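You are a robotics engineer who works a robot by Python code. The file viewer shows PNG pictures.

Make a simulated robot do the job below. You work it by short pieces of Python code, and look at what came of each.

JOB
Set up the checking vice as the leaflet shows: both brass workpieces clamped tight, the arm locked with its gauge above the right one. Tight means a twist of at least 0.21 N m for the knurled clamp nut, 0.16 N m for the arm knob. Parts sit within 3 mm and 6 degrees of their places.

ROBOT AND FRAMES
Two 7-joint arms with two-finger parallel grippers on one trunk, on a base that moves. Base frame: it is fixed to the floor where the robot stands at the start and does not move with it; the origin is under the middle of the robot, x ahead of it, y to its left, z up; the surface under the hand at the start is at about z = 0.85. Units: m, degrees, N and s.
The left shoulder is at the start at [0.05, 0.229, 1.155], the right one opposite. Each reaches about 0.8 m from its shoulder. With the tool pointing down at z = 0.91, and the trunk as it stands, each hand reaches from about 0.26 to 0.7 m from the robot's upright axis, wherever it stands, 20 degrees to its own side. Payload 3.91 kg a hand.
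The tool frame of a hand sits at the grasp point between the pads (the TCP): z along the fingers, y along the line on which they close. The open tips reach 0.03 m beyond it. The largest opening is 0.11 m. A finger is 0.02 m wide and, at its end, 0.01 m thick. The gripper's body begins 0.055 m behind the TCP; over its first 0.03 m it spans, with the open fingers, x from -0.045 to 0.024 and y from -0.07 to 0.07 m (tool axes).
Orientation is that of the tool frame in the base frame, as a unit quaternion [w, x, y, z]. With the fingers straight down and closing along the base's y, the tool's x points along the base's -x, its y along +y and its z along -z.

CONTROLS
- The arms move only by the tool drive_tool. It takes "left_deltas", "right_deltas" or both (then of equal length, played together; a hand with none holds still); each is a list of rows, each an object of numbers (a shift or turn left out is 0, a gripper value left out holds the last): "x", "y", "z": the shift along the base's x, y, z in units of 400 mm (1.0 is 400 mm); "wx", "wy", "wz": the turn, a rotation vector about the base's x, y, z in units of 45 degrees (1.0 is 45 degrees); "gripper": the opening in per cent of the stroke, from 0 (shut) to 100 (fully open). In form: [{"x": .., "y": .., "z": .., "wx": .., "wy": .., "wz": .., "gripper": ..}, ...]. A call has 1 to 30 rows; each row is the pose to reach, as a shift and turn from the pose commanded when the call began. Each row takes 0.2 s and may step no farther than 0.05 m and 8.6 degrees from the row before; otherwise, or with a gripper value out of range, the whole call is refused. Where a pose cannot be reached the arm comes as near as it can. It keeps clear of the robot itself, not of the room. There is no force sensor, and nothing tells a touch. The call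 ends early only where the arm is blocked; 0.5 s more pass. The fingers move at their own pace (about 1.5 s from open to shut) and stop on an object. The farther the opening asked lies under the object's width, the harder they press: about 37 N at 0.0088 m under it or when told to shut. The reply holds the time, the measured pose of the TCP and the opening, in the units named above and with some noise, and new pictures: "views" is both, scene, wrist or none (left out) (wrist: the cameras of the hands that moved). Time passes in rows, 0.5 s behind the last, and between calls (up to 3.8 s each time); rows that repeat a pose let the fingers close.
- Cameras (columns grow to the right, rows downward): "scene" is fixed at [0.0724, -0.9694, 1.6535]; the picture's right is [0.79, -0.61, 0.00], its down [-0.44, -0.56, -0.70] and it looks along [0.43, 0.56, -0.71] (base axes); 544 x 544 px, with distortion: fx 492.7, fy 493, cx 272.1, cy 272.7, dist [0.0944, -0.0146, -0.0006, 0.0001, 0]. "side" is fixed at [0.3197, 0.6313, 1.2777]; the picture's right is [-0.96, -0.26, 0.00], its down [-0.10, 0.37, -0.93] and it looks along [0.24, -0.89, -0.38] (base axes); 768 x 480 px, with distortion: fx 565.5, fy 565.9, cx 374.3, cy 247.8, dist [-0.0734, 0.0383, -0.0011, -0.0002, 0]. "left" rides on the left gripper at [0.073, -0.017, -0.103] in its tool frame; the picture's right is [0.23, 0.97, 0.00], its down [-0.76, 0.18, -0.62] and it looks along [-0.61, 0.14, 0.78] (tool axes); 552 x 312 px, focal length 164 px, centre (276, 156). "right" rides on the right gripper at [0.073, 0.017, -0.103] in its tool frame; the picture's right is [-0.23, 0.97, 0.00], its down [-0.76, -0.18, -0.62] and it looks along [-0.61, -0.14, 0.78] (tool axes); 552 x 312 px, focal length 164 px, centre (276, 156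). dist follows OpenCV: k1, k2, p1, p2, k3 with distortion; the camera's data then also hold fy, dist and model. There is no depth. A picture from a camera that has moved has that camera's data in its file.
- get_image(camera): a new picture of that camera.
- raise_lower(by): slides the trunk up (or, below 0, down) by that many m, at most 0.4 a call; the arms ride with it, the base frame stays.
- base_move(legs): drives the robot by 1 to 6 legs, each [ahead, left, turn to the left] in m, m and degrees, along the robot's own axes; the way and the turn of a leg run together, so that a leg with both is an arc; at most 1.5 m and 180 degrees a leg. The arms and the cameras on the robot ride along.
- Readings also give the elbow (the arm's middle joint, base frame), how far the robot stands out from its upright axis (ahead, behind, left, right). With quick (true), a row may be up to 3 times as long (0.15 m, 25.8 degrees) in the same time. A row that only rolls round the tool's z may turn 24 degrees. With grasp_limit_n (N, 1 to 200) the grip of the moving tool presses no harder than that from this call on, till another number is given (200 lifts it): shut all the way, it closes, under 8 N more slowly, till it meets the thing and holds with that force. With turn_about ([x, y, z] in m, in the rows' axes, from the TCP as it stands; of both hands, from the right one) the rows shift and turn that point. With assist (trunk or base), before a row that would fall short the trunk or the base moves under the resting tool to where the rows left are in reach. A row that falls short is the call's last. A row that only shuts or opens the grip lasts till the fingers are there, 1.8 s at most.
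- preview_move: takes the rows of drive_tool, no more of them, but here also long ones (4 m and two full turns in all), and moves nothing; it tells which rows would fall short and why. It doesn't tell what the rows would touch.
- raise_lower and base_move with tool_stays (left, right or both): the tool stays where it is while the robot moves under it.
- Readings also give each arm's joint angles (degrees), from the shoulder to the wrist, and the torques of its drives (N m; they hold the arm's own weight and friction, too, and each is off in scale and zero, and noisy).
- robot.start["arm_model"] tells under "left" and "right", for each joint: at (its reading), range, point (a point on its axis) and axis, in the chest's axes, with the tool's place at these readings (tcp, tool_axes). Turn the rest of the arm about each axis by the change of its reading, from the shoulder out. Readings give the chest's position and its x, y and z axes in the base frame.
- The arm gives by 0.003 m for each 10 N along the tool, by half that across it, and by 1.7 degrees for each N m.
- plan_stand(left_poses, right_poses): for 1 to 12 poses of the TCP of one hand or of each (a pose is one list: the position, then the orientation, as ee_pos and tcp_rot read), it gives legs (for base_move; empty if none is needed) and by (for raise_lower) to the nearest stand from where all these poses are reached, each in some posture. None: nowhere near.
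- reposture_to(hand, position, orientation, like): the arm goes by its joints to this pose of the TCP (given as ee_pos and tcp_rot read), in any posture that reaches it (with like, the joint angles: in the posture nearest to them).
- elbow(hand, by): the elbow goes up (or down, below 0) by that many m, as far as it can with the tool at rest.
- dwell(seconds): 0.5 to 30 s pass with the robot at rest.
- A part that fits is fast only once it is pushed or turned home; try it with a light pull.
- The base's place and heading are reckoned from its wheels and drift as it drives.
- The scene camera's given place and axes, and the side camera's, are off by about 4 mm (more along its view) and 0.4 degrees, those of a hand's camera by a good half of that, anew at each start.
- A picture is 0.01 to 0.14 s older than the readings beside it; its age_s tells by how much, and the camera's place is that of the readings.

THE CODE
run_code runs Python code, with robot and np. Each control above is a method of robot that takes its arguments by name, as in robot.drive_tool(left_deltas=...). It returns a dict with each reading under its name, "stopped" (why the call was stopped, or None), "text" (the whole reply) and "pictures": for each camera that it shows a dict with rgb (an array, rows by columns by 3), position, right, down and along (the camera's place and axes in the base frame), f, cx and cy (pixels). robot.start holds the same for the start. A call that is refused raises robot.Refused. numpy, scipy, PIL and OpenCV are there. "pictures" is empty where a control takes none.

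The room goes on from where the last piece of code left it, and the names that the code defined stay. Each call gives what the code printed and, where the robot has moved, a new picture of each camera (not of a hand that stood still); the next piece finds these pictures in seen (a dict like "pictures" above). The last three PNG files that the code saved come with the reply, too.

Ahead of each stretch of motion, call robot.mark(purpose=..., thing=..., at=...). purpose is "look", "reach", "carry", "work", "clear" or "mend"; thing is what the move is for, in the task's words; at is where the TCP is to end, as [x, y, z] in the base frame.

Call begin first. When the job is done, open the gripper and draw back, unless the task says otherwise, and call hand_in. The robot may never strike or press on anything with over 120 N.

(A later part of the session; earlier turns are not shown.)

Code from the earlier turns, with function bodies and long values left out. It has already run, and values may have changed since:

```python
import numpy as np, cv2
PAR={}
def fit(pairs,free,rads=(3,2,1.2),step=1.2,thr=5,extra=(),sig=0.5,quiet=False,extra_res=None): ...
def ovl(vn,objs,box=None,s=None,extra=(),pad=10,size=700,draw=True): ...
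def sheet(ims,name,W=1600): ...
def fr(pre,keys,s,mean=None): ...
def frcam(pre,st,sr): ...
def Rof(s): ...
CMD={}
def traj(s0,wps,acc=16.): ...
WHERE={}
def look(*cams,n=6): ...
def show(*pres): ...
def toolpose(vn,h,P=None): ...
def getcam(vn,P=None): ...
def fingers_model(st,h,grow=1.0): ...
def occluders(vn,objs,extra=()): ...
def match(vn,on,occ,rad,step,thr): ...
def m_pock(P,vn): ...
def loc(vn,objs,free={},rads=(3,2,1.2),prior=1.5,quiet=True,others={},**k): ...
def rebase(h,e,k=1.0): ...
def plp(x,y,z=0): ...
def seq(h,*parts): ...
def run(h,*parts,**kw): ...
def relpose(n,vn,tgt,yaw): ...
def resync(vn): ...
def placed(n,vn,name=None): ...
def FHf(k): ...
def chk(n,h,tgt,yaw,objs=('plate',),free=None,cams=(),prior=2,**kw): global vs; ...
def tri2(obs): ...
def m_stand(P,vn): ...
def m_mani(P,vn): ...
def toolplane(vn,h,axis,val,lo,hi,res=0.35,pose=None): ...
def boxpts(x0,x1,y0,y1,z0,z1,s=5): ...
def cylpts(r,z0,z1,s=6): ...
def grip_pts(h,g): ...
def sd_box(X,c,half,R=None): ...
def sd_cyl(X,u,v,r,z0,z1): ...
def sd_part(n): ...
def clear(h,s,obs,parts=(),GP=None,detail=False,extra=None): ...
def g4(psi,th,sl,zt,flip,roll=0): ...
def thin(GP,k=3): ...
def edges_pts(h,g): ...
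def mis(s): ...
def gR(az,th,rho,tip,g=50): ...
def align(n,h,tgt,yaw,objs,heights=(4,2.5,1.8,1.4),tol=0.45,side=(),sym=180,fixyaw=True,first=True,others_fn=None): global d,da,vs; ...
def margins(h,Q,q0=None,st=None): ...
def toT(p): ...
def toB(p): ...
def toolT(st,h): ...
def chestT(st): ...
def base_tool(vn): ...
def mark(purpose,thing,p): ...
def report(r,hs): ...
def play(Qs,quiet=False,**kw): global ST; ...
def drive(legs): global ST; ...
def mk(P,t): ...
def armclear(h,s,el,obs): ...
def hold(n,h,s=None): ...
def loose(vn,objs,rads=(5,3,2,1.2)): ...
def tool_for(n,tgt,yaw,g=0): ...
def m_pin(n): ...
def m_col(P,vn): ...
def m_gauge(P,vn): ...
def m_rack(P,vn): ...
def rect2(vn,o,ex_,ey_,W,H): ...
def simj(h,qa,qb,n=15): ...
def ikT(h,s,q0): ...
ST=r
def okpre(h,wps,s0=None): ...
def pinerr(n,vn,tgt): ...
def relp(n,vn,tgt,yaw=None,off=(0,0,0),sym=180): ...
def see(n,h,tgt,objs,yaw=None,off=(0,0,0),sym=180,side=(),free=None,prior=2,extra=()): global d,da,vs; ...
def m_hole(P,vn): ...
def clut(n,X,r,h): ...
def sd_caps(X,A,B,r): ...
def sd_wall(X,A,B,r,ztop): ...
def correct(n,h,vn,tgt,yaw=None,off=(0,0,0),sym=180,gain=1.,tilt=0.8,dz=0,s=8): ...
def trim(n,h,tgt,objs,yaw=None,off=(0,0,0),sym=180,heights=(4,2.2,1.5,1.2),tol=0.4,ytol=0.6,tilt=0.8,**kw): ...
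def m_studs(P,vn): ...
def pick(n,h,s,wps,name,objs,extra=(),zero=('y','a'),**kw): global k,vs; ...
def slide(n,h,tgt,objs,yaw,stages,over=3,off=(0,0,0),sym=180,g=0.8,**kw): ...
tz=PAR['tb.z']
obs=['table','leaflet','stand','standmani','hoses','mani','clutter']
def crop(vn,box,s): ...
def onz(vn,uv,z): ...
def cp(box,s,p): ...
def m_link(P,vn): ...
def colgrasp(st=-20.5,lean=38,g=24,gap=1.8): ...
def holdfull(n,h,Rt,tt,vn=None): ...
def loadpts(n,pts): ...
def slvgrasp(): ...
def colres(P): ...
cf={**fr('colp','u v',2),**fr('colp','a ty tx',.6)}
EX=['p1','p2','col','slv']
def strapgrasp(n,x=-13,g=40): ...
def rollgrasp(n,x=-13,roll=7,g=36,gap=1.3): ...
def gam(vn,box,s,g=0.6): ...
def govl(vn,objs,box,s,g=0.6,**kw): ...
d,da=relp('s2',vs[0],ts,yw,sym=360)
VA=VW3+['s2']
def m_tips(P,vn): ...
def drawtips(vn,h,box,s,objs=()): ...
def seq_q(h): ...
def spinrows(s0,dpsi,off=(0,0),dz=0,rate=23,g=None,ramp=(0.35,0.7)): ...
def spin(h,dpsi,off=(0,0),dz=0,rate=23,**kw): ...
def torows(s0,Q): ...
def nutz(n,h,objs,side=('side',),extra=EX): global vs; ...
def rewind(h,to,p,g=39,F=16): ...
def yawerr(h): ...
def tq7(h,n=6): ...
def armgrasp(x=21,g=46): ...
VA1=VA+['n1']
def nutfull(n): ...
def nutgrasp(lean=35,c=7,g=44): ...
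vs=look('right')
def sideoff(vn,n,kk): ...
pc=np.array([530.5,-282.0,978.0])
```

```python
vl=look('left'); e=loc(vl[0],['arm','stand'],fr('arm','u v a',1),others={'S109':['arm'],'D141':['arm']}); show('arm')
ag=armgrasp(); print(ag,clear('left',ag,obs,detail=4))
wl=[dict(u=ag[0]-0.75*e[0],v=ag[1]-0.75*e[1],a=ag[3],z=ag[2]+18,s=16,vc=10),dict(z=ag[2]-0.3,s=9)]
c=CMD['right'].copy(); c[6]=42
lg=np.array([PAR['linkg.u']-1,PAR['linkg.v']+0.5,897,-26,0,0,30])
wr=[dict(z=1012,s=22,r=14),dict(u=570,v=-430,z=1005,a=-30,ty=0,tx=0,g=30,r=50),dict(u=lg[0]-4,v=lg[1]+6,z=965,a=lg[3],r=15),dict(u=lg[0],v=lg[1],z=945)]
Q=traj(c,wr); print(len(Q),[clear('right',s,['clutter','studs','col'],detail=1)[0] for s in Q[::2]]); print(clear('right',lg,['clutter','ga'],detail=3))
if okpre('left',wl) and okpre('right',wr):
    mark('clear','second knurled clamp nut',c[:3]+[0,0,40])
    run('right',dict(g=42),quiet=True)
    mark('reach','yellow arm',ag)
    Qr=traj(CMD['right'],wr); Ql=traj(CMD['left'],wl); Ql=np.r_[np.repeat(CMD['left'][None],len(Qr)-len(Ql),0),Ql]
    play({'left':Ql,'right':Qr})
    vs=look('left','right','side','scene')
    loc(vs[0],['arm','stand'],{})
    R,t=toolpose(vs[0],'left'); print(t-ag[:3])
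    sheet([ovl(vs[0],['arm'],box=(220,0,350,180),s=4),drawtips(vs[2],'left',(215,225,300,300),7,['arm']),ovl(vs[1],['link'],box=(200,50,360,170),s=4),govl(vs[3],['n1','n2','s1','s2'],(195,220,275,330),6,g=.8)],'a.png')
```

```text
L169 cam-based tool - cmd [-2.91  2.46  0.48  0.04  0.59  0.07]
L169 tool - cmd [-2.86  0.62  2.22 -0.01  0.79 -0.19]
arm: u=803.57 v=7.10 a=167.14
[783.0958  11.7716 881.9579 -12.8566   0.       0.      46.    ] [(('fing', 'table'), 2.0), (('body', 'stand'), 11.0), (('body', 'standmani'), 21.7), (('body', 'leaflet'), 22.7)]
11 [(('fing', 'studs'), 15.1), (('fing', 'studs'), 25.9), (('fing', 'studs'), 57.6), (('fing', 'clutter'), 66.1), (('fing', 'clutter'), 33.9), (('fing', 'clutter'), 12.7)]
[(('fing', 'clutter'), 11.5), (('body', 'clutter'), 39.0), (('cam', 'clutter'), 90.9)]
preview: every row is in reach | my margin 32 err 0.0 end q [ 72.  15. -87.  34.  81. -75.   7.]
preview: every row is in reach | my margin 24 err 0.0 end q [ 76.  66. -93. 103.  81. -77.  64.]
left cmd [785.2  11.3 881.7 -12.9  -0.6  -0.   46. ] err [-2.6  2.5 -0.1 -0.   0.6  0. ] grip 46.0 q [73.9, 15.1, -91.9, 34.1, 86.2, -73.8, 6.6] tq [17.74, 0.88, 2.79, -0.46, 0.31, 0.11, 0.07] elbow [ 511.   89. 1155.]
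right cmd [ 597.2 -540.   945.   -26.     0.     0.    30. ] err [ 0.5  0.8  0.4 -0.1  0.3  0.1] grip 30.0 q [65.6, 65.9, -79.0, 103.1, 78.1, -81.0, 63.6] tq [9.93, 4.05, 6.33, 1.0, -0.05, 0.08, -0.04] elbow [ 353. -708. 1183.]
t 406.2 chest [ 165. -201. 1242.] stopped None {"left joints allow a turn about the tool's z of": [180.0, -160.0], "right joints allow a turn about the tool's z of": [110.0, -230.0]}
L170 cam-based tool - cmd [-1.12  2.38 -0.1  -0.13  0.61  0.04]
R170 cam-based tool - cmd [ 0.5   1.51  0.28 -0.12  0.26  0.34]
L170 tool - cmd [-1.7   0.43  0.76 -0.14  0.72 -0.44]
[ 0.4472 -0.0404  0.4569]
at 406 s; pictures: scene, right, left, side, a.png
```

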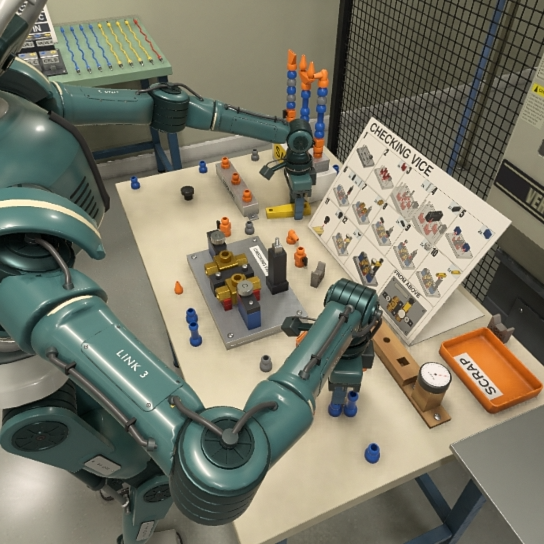

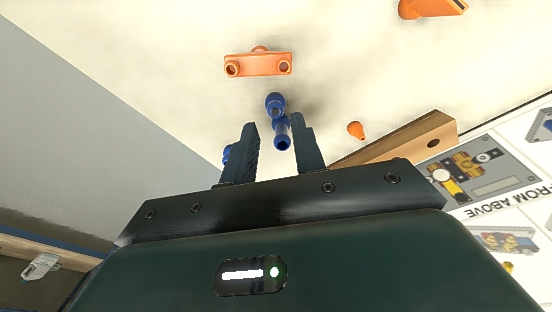

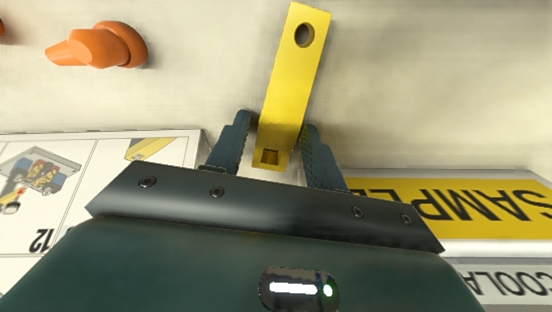

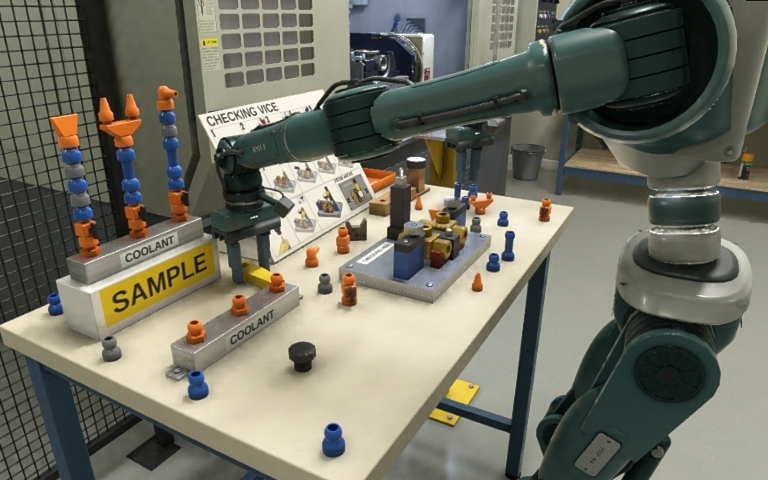

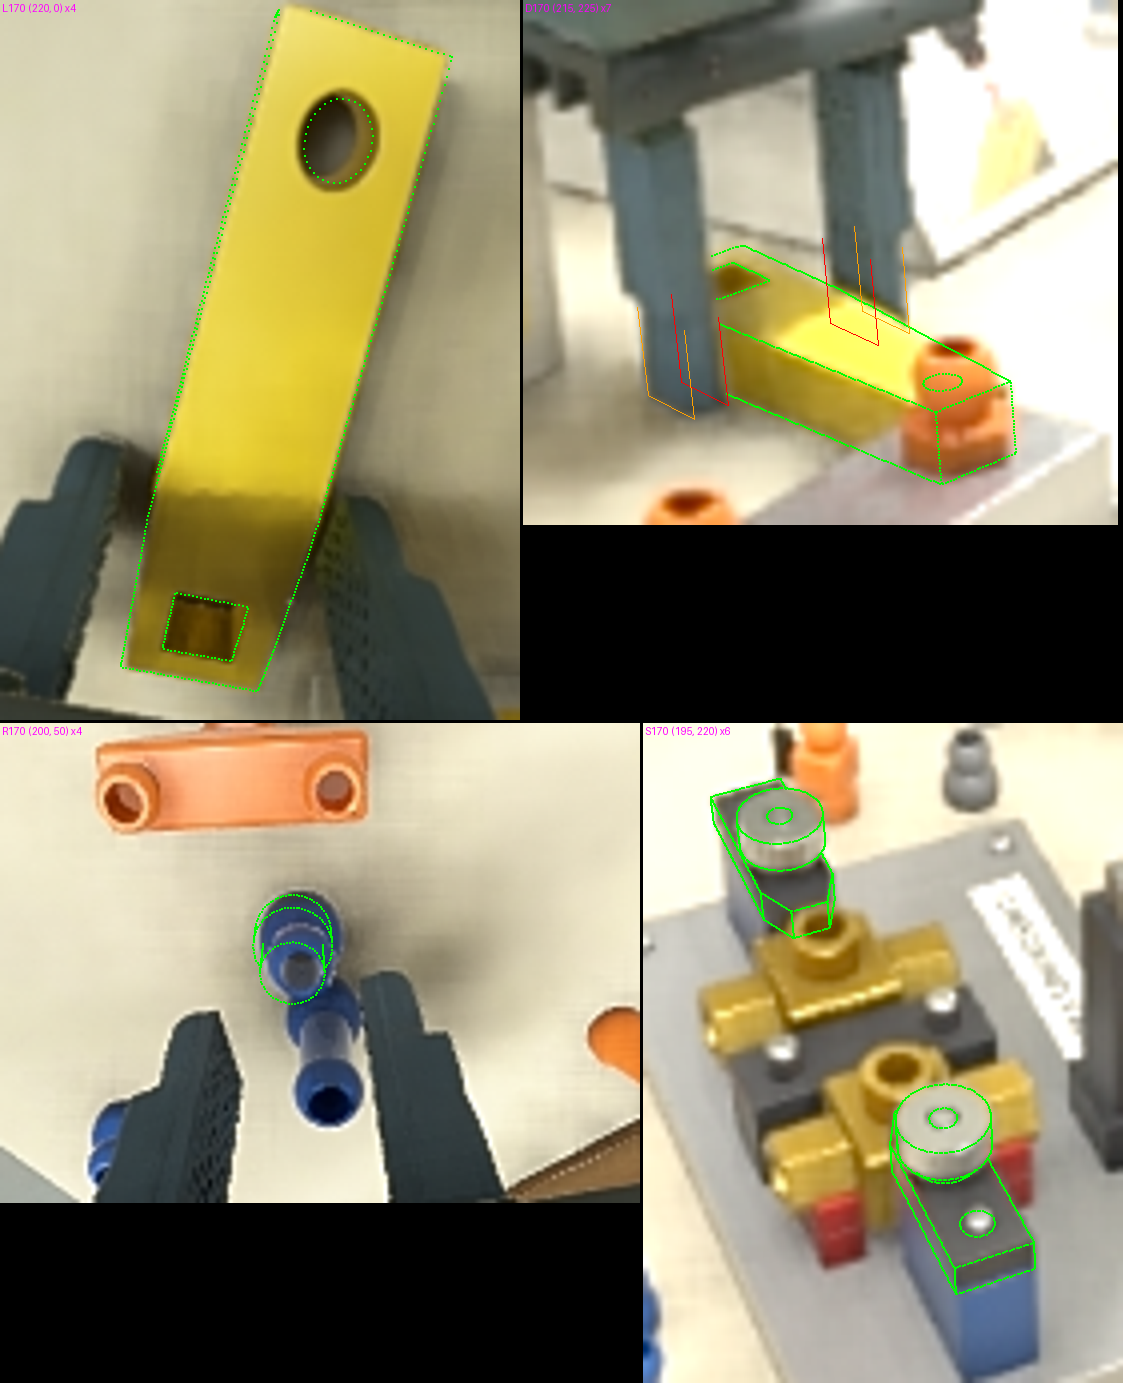

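```python
vR170=vs[1]
run('left',dict(g=0,n=2))
vs=look('left','side','scene'); vga=vs[0]; PAR['AR.r']=5.4
fit({vs[0]:['arm','stand'],vs[1]:['arm'],vs[2]:['arm']},{**frcam(vs[0],1.5,.1),**fr('arm','u v a',.7),**fr('AR','r q w0 w1 d x2 x1',.4)})
R,t=toolpose(vs[0],'left'); k=holdfull('arm','left',R,t); show(k); resync(vs[0])
fit({'S170':['col','slv'],'D170':['col','slv'],'R164':['col','slv'],'R167':['col','slv']},{**cf,'colp.z':1,**fr('slvp','u v z a',1),'COL.h':2,'COL.r':.5},extra=['plate'],extra_res=colres)
top=np.array([PAR['colp.u'],PAR['colp.v'],tz+PAR['colp.z']]); print(top)
yw=180+PAR['colp.a']*0.5+PAR['pl.a']*0.5
st_=tool_for('arm',top+[0,0,PAR['COL.h']+9],yw); print(st_,CMD['left'])
wps=[dict(du=-10,dz=60,s=26,r=25),dict(u=690,v=-50,z=1045,a=-8,r=60,s=40),dict(u=st_[0]+5,v=st_[1]+15,z=st_[2]+10,a=st_[3],ty=st_[4],tx=st_[5],r=12,s=40),dict(p=st_[:3],s=10)]
lp=loadpts('arm',boxpts(-16,100,-16,16,0,19))
Q=traj(CMD['left'],wps); cl=[clear('left',s,obs+['studs','col'],extra=lp,detail=1)[0] for s in Q[2:]]; print(len(Q),cl[::2])
VA2=VA+['n1','n2']
if min(c_[1] for c_ in cl)>6 and okpre('left',wps):
    mark('carry','yellow arm',[st_[0],st_[1],977.3+32])
    run('left',wps)
    see('arm','left',top,VA2,yw,sym=360,side=('side','scene'),extra=EX)
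    sheet([ovl(vga,['arm'],box=(220,0,350,180),s=4),ovl(vs[0],['arm'],box=(220,0,350,180),s=4),ovl(vs[1],['arm','col','slv'],box=(380,135,470,200),s=8),ovl(vs[2],['arm','col','slv'],box=(215,205,305,275),s=8)],'a.png')
```

```text
left cmd [785.2  11.3 881.7 -12.9  -0.6  -0.    0. ] err [-2.6  2.5 -0.2 -0.   0.6  0. ] grip 31.1 q [73.9, 15.1, -91.9, 34.2, 86.2, -73.7, 6.7] tq [17.55, 0.82, 2.78, -0.29, 0.35, 0.21, 0.06] elbow [ 507.   92. 1157.]
t 406.9 chest [ 165. -201. 1242.] stopped None {"left joints allow a turn about the tool's z of": [180.0, -160.0]}
L171 cam-based tool - cmd [-1.12  2.4  -0.22 -0.12  0.57  0.08]
L171/arm n313 e0.32 L171/stand n220 e0.34 D171/arm n254 e0.40 S171/arm n320 e0.28
L171: tx=-0.26(0.21) ty=-1.66(0.17) tz=0.17(0.20) rx=-0.34(0.06) ry=0.08(0.09) rz=-0.00(0.05) 
arm: u=803.21(0.21) v=7.14(0.18) a=166.95(0.08) 
AR: r=5.52(0.05) q=16.32(0.19) w0=32.44(0.15) w1=21.45(0.12) d=87.36(0.18) x2=99.00(0.19) x1=24.98(0.39) 
harm_171: x=-19.93 y=-0.27 z=31.67 ty=0.05 tx=-0.30 a=179.93
S170/col n91 e0.62 S170/slv n241 e0.26 D170/col n85 e0.40 D170/slv n258 e0.29 R164/col n108 e0.60 R164/slv n335 e0.24 R167/col n105 e0.87 R167/slv n333 e0.22
colp: u=619.23(0.16) v=-238.12(0.06) a=-1.10(0.29) ty=0.01(0.10) tx=0.25(0.07) z=145.53(0.16) 
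slvp: u=618.86(0.07) v=-237.88(0.02) z=48.64(0.09) a=-0.33(0.07) 
COL: h=19.47(2.00) r=3.40(0.04) 
[ 619.2302 -238.1204  995.4862]
[ 599.2742 -237.4877 1055.607    -0.5703   -0.0536   -0.302     0.    ] [783.8517  12.0429 881.6095 -12.8566  -0.6215  -0.0371   0.    ]
14 [(('load', 'mani'), 26.4), (('load', 'mani'), 66.1), (('load', 'clutter'), 99.7), (('load', 'studs'), 75.7), (('load', 'col'), 26.0), (('load', 'col'), 13.2)]
preview: every row is in reach | my margin 28 err 0.0 end q [ 97.   8. -98.  88.  97. -83.  78.]
left cmd [ 599.3 -237.5 1055.6   -0.6   -0.1   -0.3    0. ] err [-1.6 -0.   0.9 -0.1  0.3  0. ] grip 31.1 q [89.8, 8.4, -89.5, 88.0, 90.0, -90.3, 78.6] tq [14.93, 0.61, 6.47, -0.73, 0.39, 0.13, -0.01] elbow [ 525.   54. 1244.]
t 410.1 chest [ 166. -203. 1246.] stopped None {"left joints allow a turn about the tool's z of": [250.0, -90.0]}
L172 cam-based tool - cmd [-0.71  0.55  1.32 -0.22  0.31  0.24]
L172 tool - cmd [-1.36 -0.28  1.78 -0.38  0.22  0.07]
   arm minus target [-1.49 -0.38 30.18] yaw -0.38 up axis [ 0.22 -0.07]
at 410 s; pictures: scene, left, side, a.png
```

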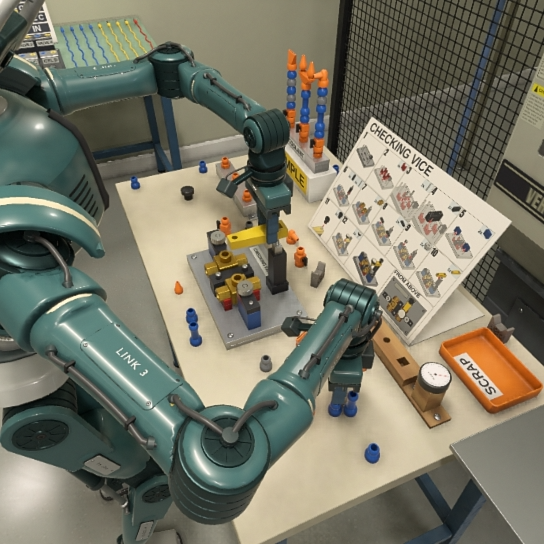

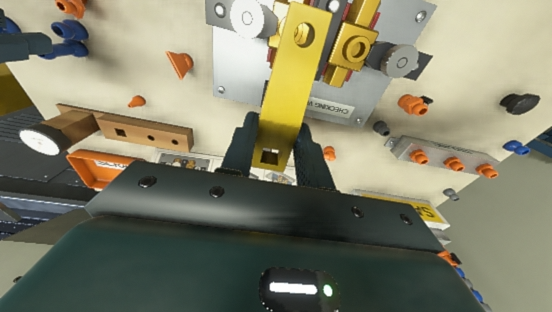

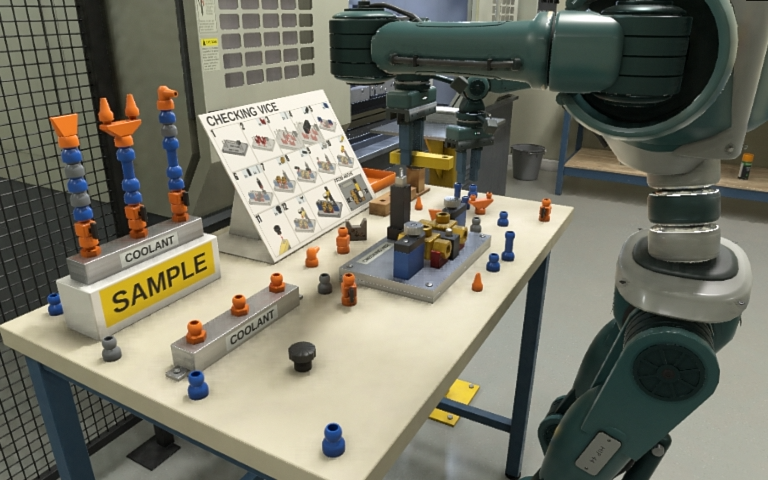

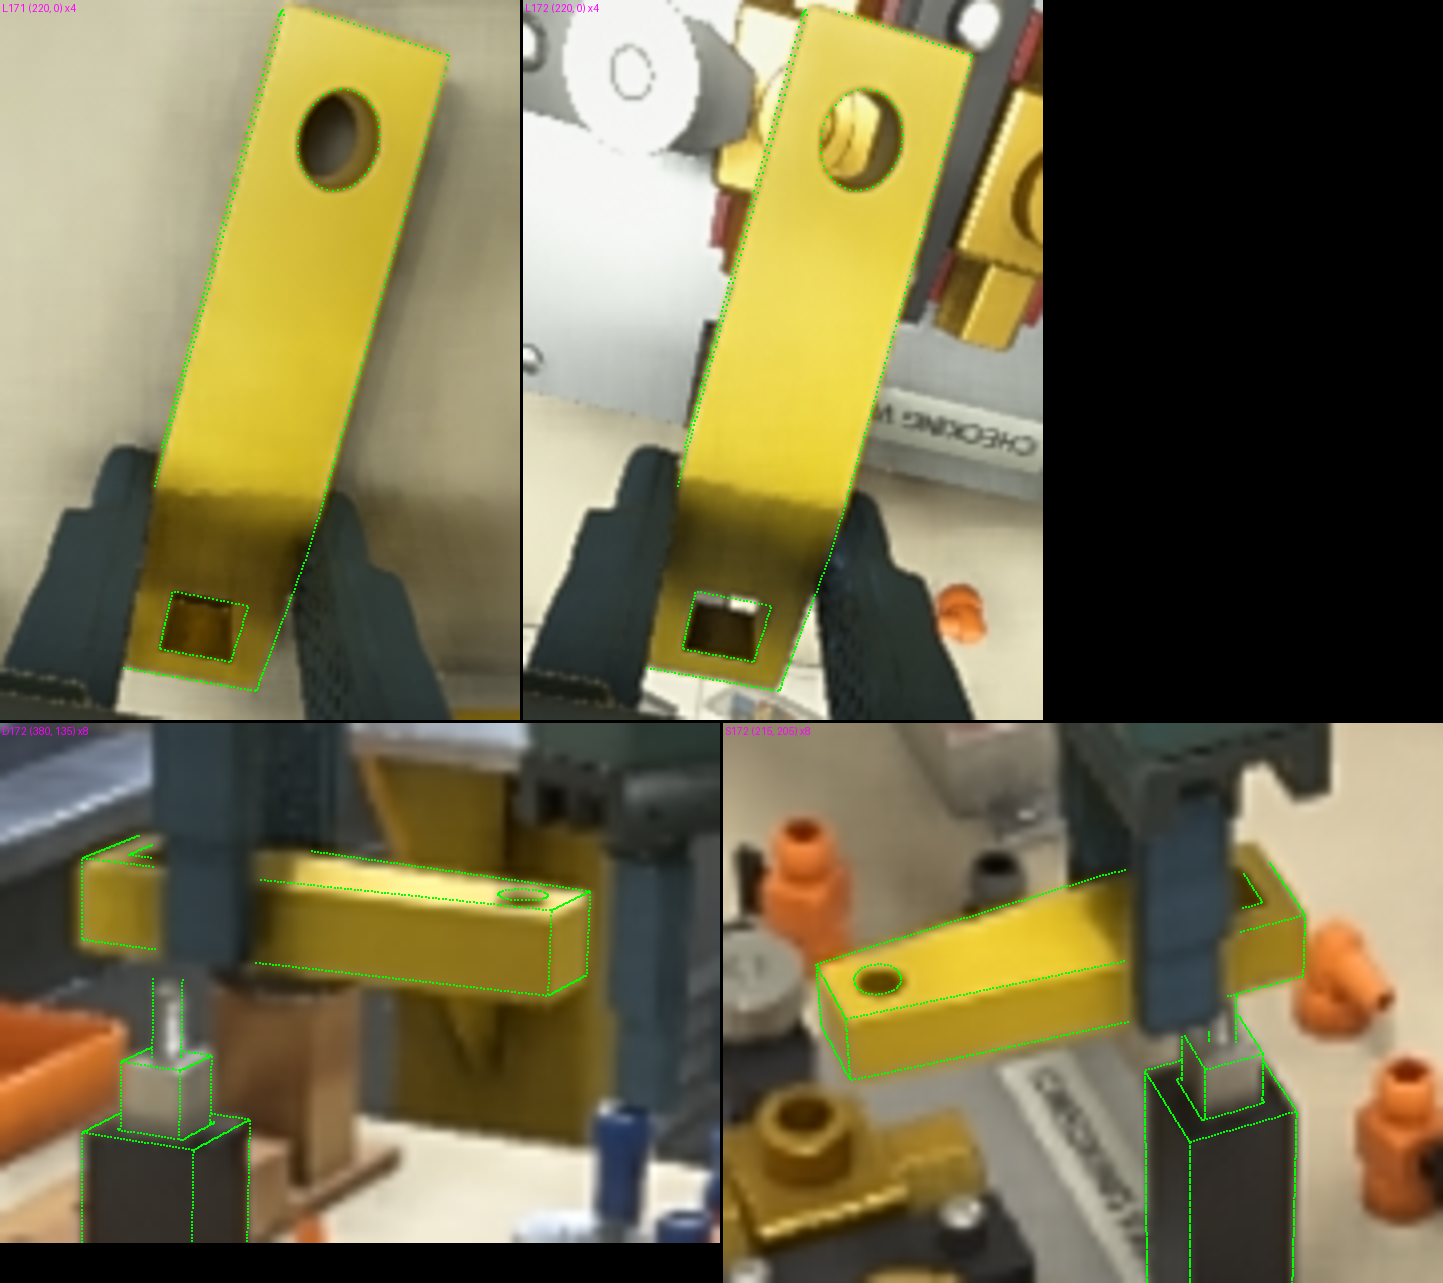

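```python
import inspect
mark('carry','yellow arm',[CMD['left'][0]+1.5,CMD['left'][1],CMD['left'][2]-30.2-17.5])
print(d,da,vs)
run('left',[correct('arm','left',vs[0],top,yw,(0,0,0),360,0.75,0.8,4-d[2])],quiet=True)
see('arm','left',top,VA2,yw,(0,0,0),360,side=('side',),extra=EX)
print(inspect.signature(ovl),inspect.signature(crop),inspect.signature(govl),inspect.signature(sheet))
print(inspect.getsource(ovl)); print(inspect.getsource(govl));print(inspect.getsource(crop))
```

```text
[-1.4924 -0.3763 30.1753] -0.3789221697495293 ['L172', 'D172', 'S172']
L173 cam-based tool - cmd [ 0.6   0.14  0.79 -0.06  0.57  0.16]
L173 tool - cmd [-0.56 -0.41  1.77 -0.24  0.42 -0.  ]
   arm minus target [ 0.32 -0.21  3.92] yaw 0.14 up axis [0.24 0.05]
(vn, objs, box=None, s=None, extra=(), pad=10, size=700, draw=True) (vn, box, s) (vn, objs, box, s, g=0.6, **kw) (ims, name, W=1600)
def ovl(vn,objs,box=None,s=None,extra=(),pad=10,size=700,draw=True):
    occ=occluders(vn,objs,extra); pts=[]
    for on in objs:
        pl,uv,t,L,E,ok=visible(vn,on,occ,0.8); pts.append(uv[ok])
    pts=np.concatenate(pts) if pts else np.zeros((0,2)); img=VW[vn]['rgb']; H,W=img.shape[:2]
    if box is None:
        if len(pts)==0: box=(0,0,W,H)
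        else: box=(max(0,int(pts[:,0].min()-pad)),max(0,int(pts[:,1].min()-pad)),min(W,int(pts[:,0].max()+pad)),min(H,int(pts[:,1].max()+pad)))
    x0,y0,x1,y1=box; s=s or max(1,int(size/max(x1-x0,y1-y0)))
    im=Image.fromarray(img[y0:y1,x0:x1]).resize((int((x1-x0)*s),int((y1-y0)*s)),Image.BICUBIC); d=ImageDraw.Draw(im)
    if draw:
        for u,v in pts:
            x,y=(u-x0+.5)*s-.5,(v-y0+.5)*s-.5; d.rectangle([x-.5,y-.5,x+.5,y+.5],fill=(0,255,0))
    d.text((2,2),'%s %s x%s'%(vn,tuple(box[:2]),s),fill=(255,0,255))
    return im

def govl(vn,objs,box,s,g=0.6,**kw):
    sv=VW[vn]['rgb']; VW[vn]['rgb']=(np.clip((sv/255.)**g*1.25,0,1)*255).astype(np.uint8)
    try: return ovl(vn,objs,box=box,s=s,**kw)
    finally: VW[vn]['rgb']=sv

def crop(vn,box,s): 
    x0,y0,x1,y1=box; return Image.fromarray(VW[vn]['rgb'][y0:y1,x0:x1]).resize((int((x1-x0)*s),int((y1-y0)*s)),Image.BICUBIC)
at 411 s; pictures: scene, left, side
```

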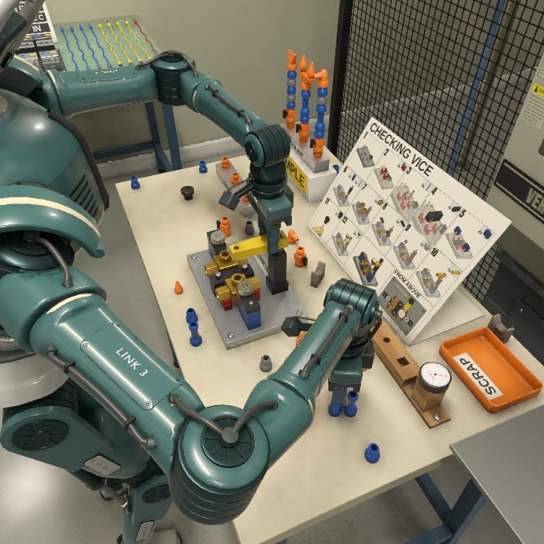

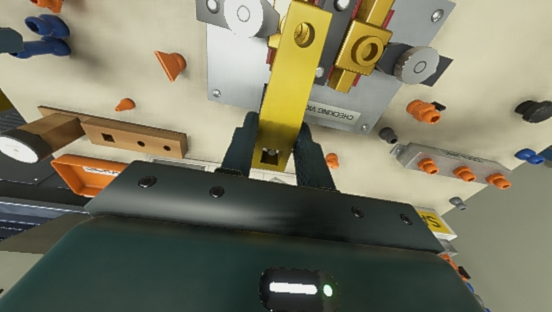

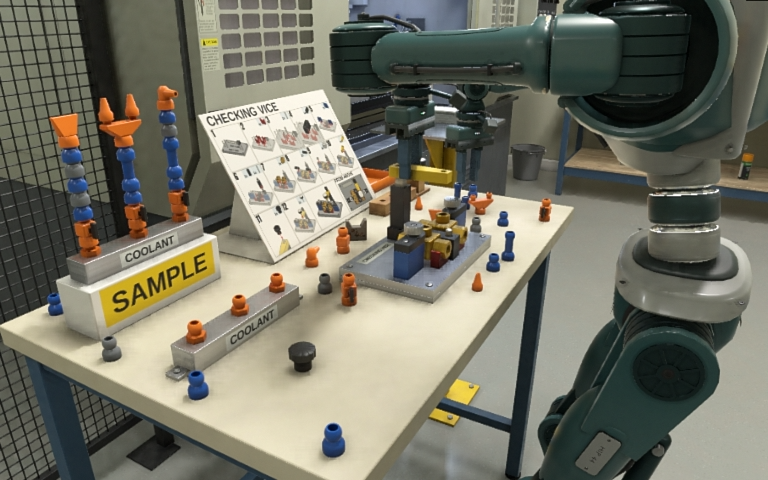

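```python
ims=[govl(vs[0],['arm','col','slv'],(225,80,335,190),7),govl(vs[1],['arm','col','slv'],(375,140,465,240),7)]
sheet(ims,'a.png')
ims=[crop(vs[0],(245,130,300,185),13),crop(vs[1],(380,150,440,210),12)]
sheet(ims,'b.png')
```

```text
at 411 s; pictures: a.png, b.png
```

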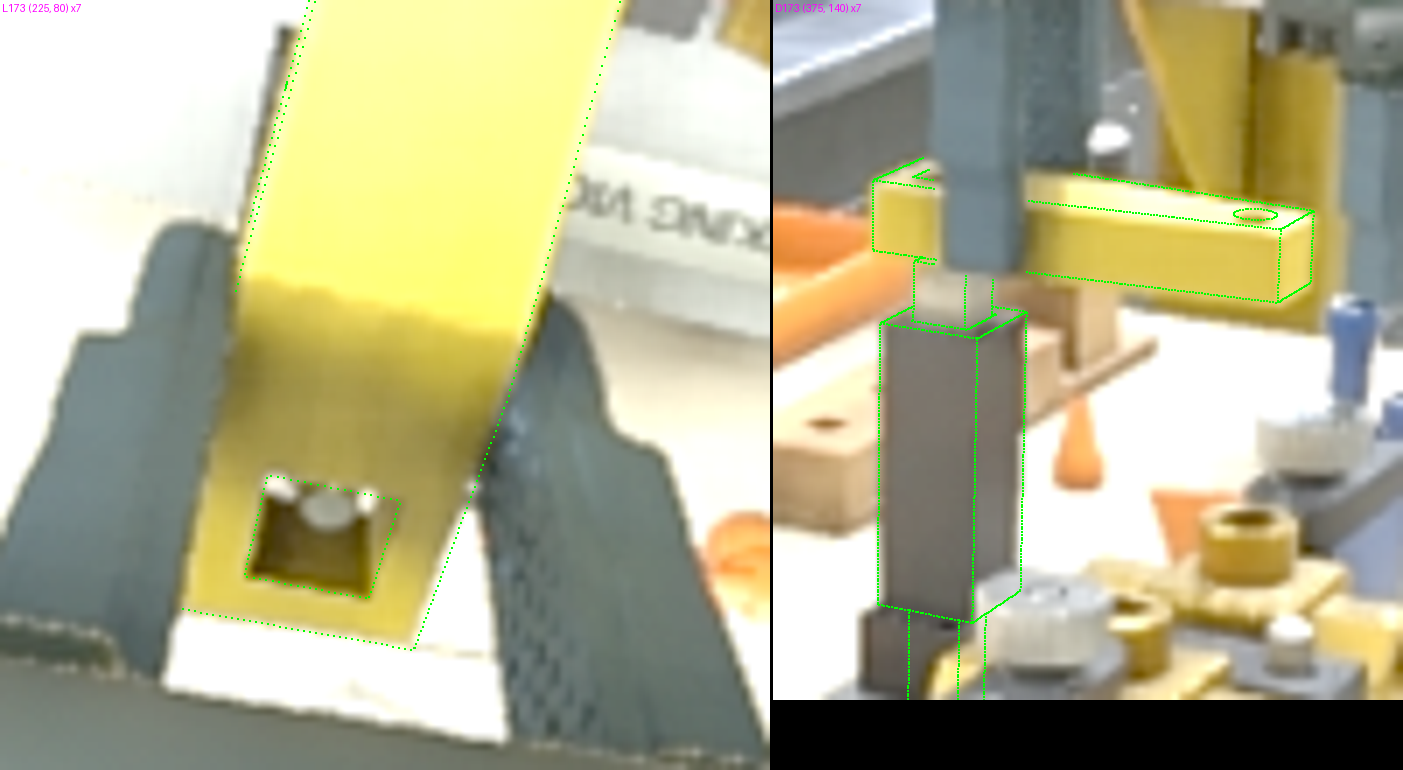

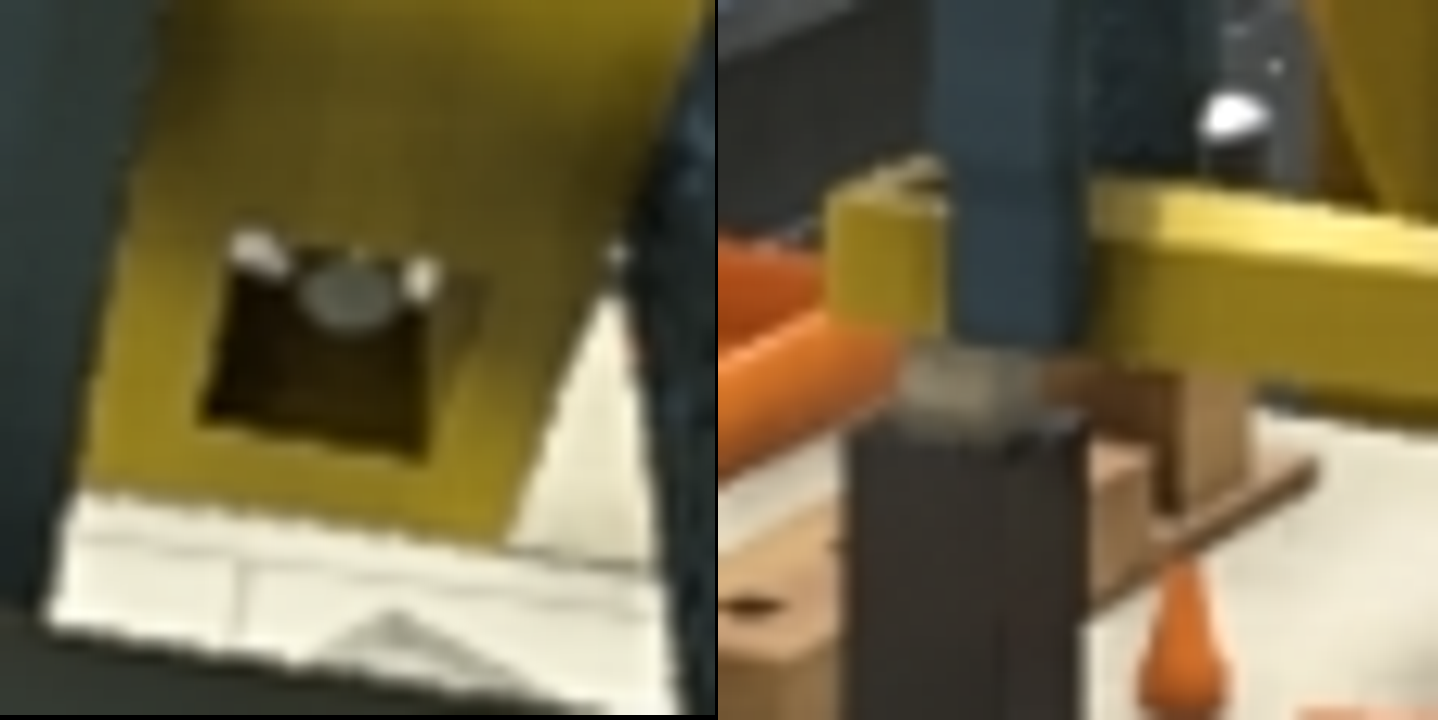

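```python
run('left',[dict(du=-0.25,dv=0.15,dz=-2.5,s=6,vc=6),dict(dz=-6.5,s=6)],quiet=True)
see('arm','left',top,VA2,yw,(0,0,0),360,side=('side',),extra=EX,prior=3)
print(ST['left_grip_width'])
ims=[govl(vs[0],['arm','col','slv'],(225,80,335,190),7),govl(vs[1],['arm','col','slv'],(375,140,465,240),7)]
sheet(ims,'a.png')
```

```text
L174 cam-based tool - cmd [-0.52  0.1  -0.04 -0.07  0.46  0.16]
L174 tool - cmd [-1.06 -0.69  1.34 -0.28  0.33 -0.01]
   arm minus target [-0.37 -0.36 -5.48] yaw 0.1 up axis [0.15 0.07]
0.0311
at 412 s; pictures: scene, left, side, a.png
```

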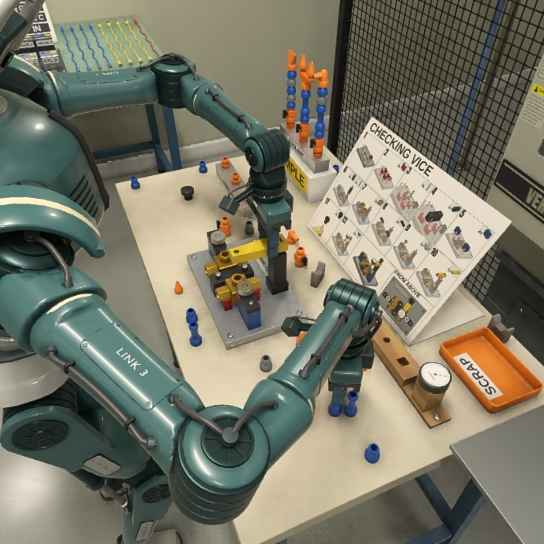

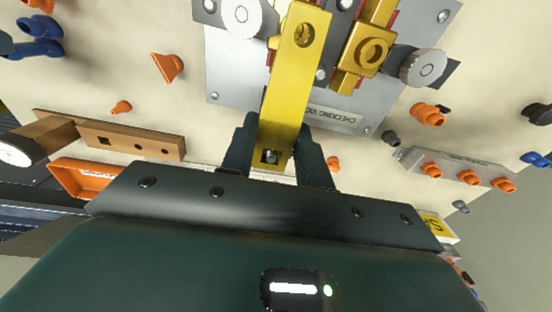

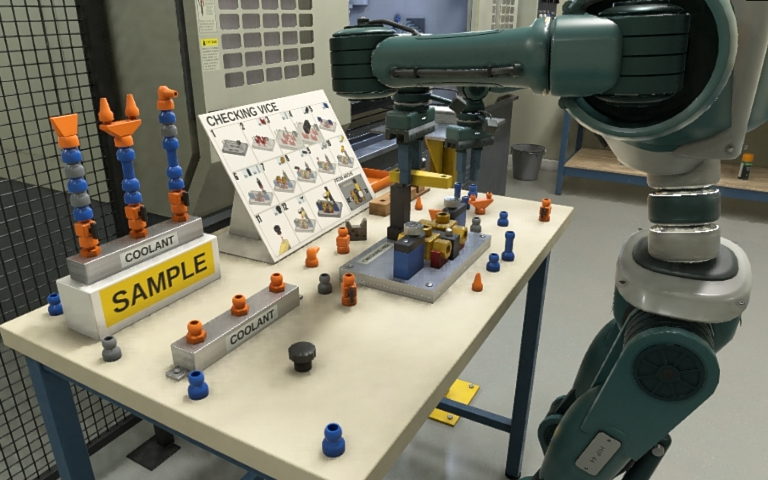

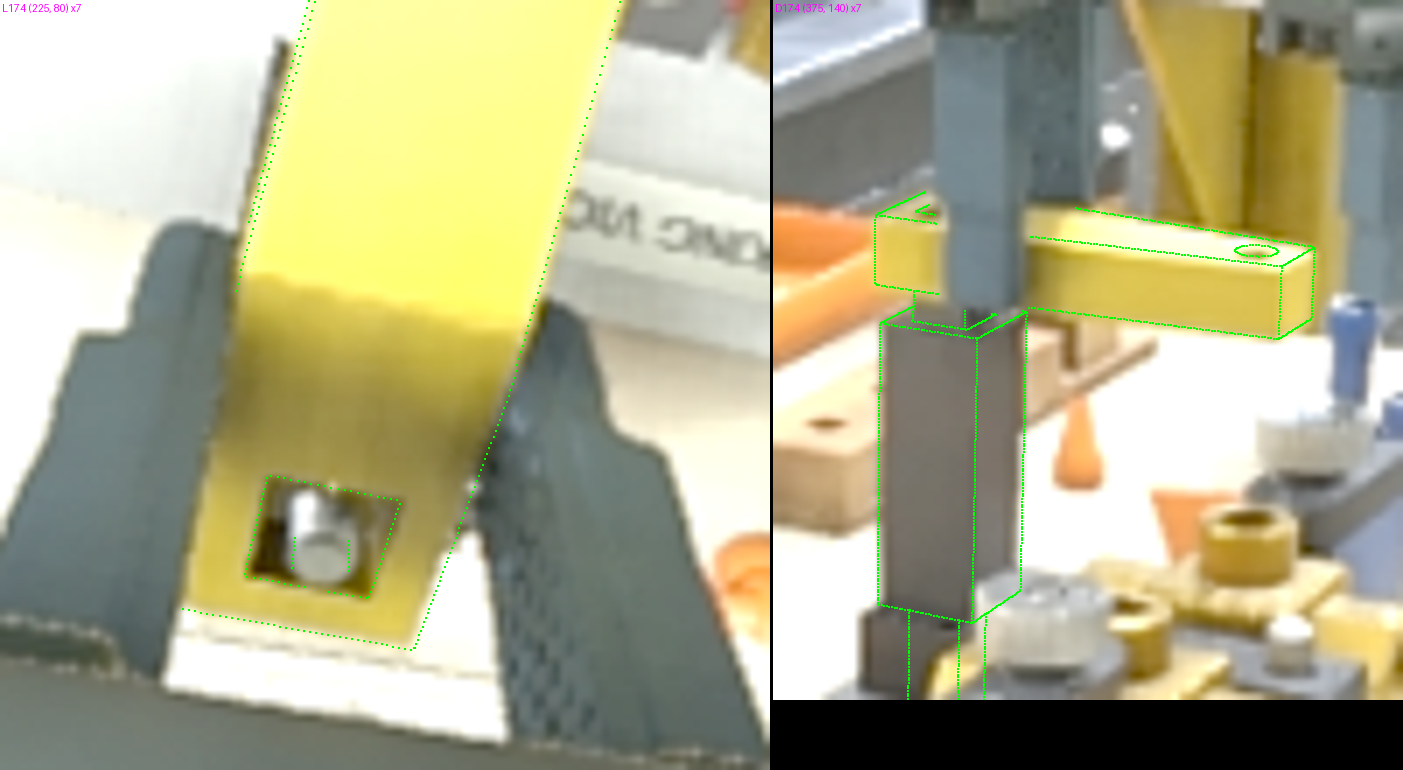

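```python
seat=top.copy(); seat[2]=978
d=d.copy(); d[2]+=top[2]-978
slide('arm','left',seat,VA2,yw,(0,),over=2.2,sym=360,g=0.5,side=('side','scene'),extra=EX)
print(ST['left_grip_width'])
ims=[govl(vs[0],['arm','col','slv'],(225,80,335,190),7),govl(vs[1],['arm','col','slv'],(375,140,465,240),7),govl(vs[2],['arm','col','slv'],(215,220,305,300),7)]
sheet(ims,'a.png',2100)
```

```text
left cmd [ 600.2 -237.  1006.2   -0.2   -0.2   -0.4    0. ] err [-0.9  1.4  6.5  0.1  0.2  0.1] grip 31.1 q [85.3, 8.4, -92.3, 87.3, 85.5, -86.6, 78.7] tq [11.88, -0.55, 3.57, -0.67, 0.39, 0.24, 0.04] elbow [ 521.   55. 1220.]
t 413.0 chest [ 164. -202. 1245.] stopped None {"left joints allow a turn about the tool's z of": [250.0, -90.0]}
L175 cam-based tool - cmd [-0.89  1.17  5.74 -0.04  0.12  0.16]
L175 tool - cmd [-1.41  0.15  6.43 -0.26  0.1   0.02]
   arm minus target [-0.41  0.69  2.97] yaw 0.11 up axis [-0.08  0.04]
NOT FOLLOWING
0.0311
at 413 s; pictures: scene, left, side
```

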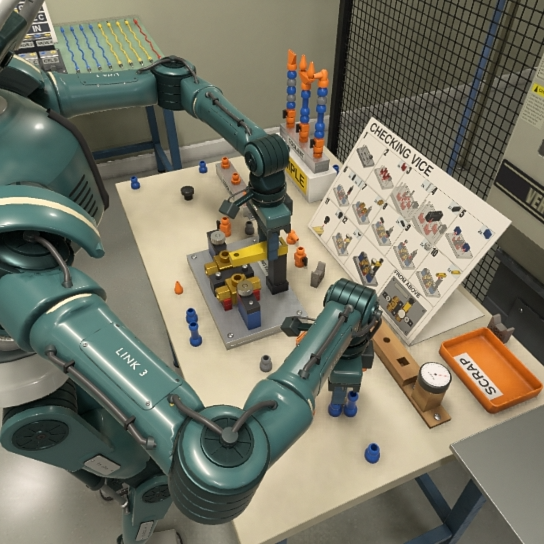

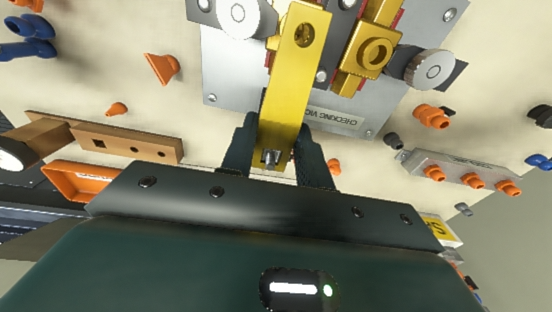

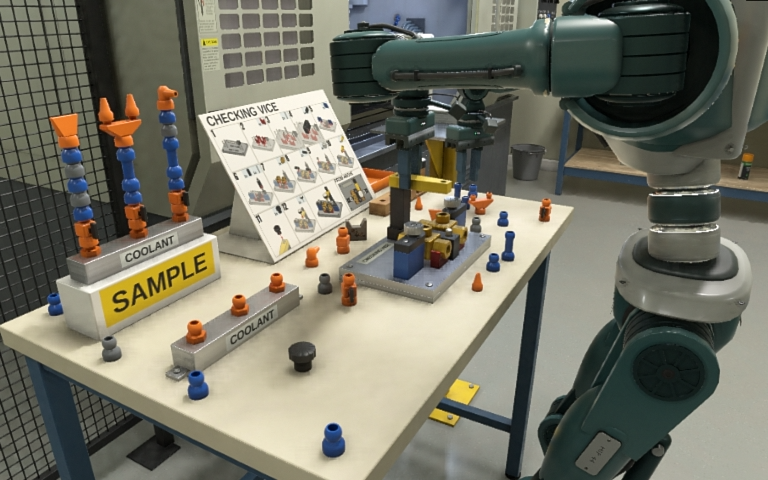

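```python
ims=[govl(vs[1],['arm','col','slv'],(378,160,458,240),9),govl(vs[2],['arm','col','slv'],(235,230,305,300),10)]
sheet(ims,'a.png')
ims=[govl(vs[1],['arm','col','slv'],(378,165,428,215),15,draw=False),govl(vs[2],['arm','col','slv'],(255,235,300,280),16,draw=False)]
sheet(ims,'b.png')
ims=[govl(vs[0],['arm','col','slv'],(240,125,305,190),12),govl(vs[0],['arm','col','slv'],(240,125,305,190),12,draw=False)]
sheet(ims,'c.png')
for w in ['col','slv','arm']: 
    show(WHERE.get(w,w)); 
    if WHERE.get(w,w)!=w: show(w)
```

```text
colp: u=619.23 v=-238.12 z=145.53 a=-1.10 ty=0.01 tx=0.25
col: u=754.16 v=-513.24 z=144.78 a=-0.23
slvp: u=618.86 v=-237.88 z=48.64 a=-0.33
slv: u=429.63 v=-427.75 a=-24.28
arm: u=803.21 v=7.14 a=166.95
at 413 s; pictures: a.png, b.png, c.png
```

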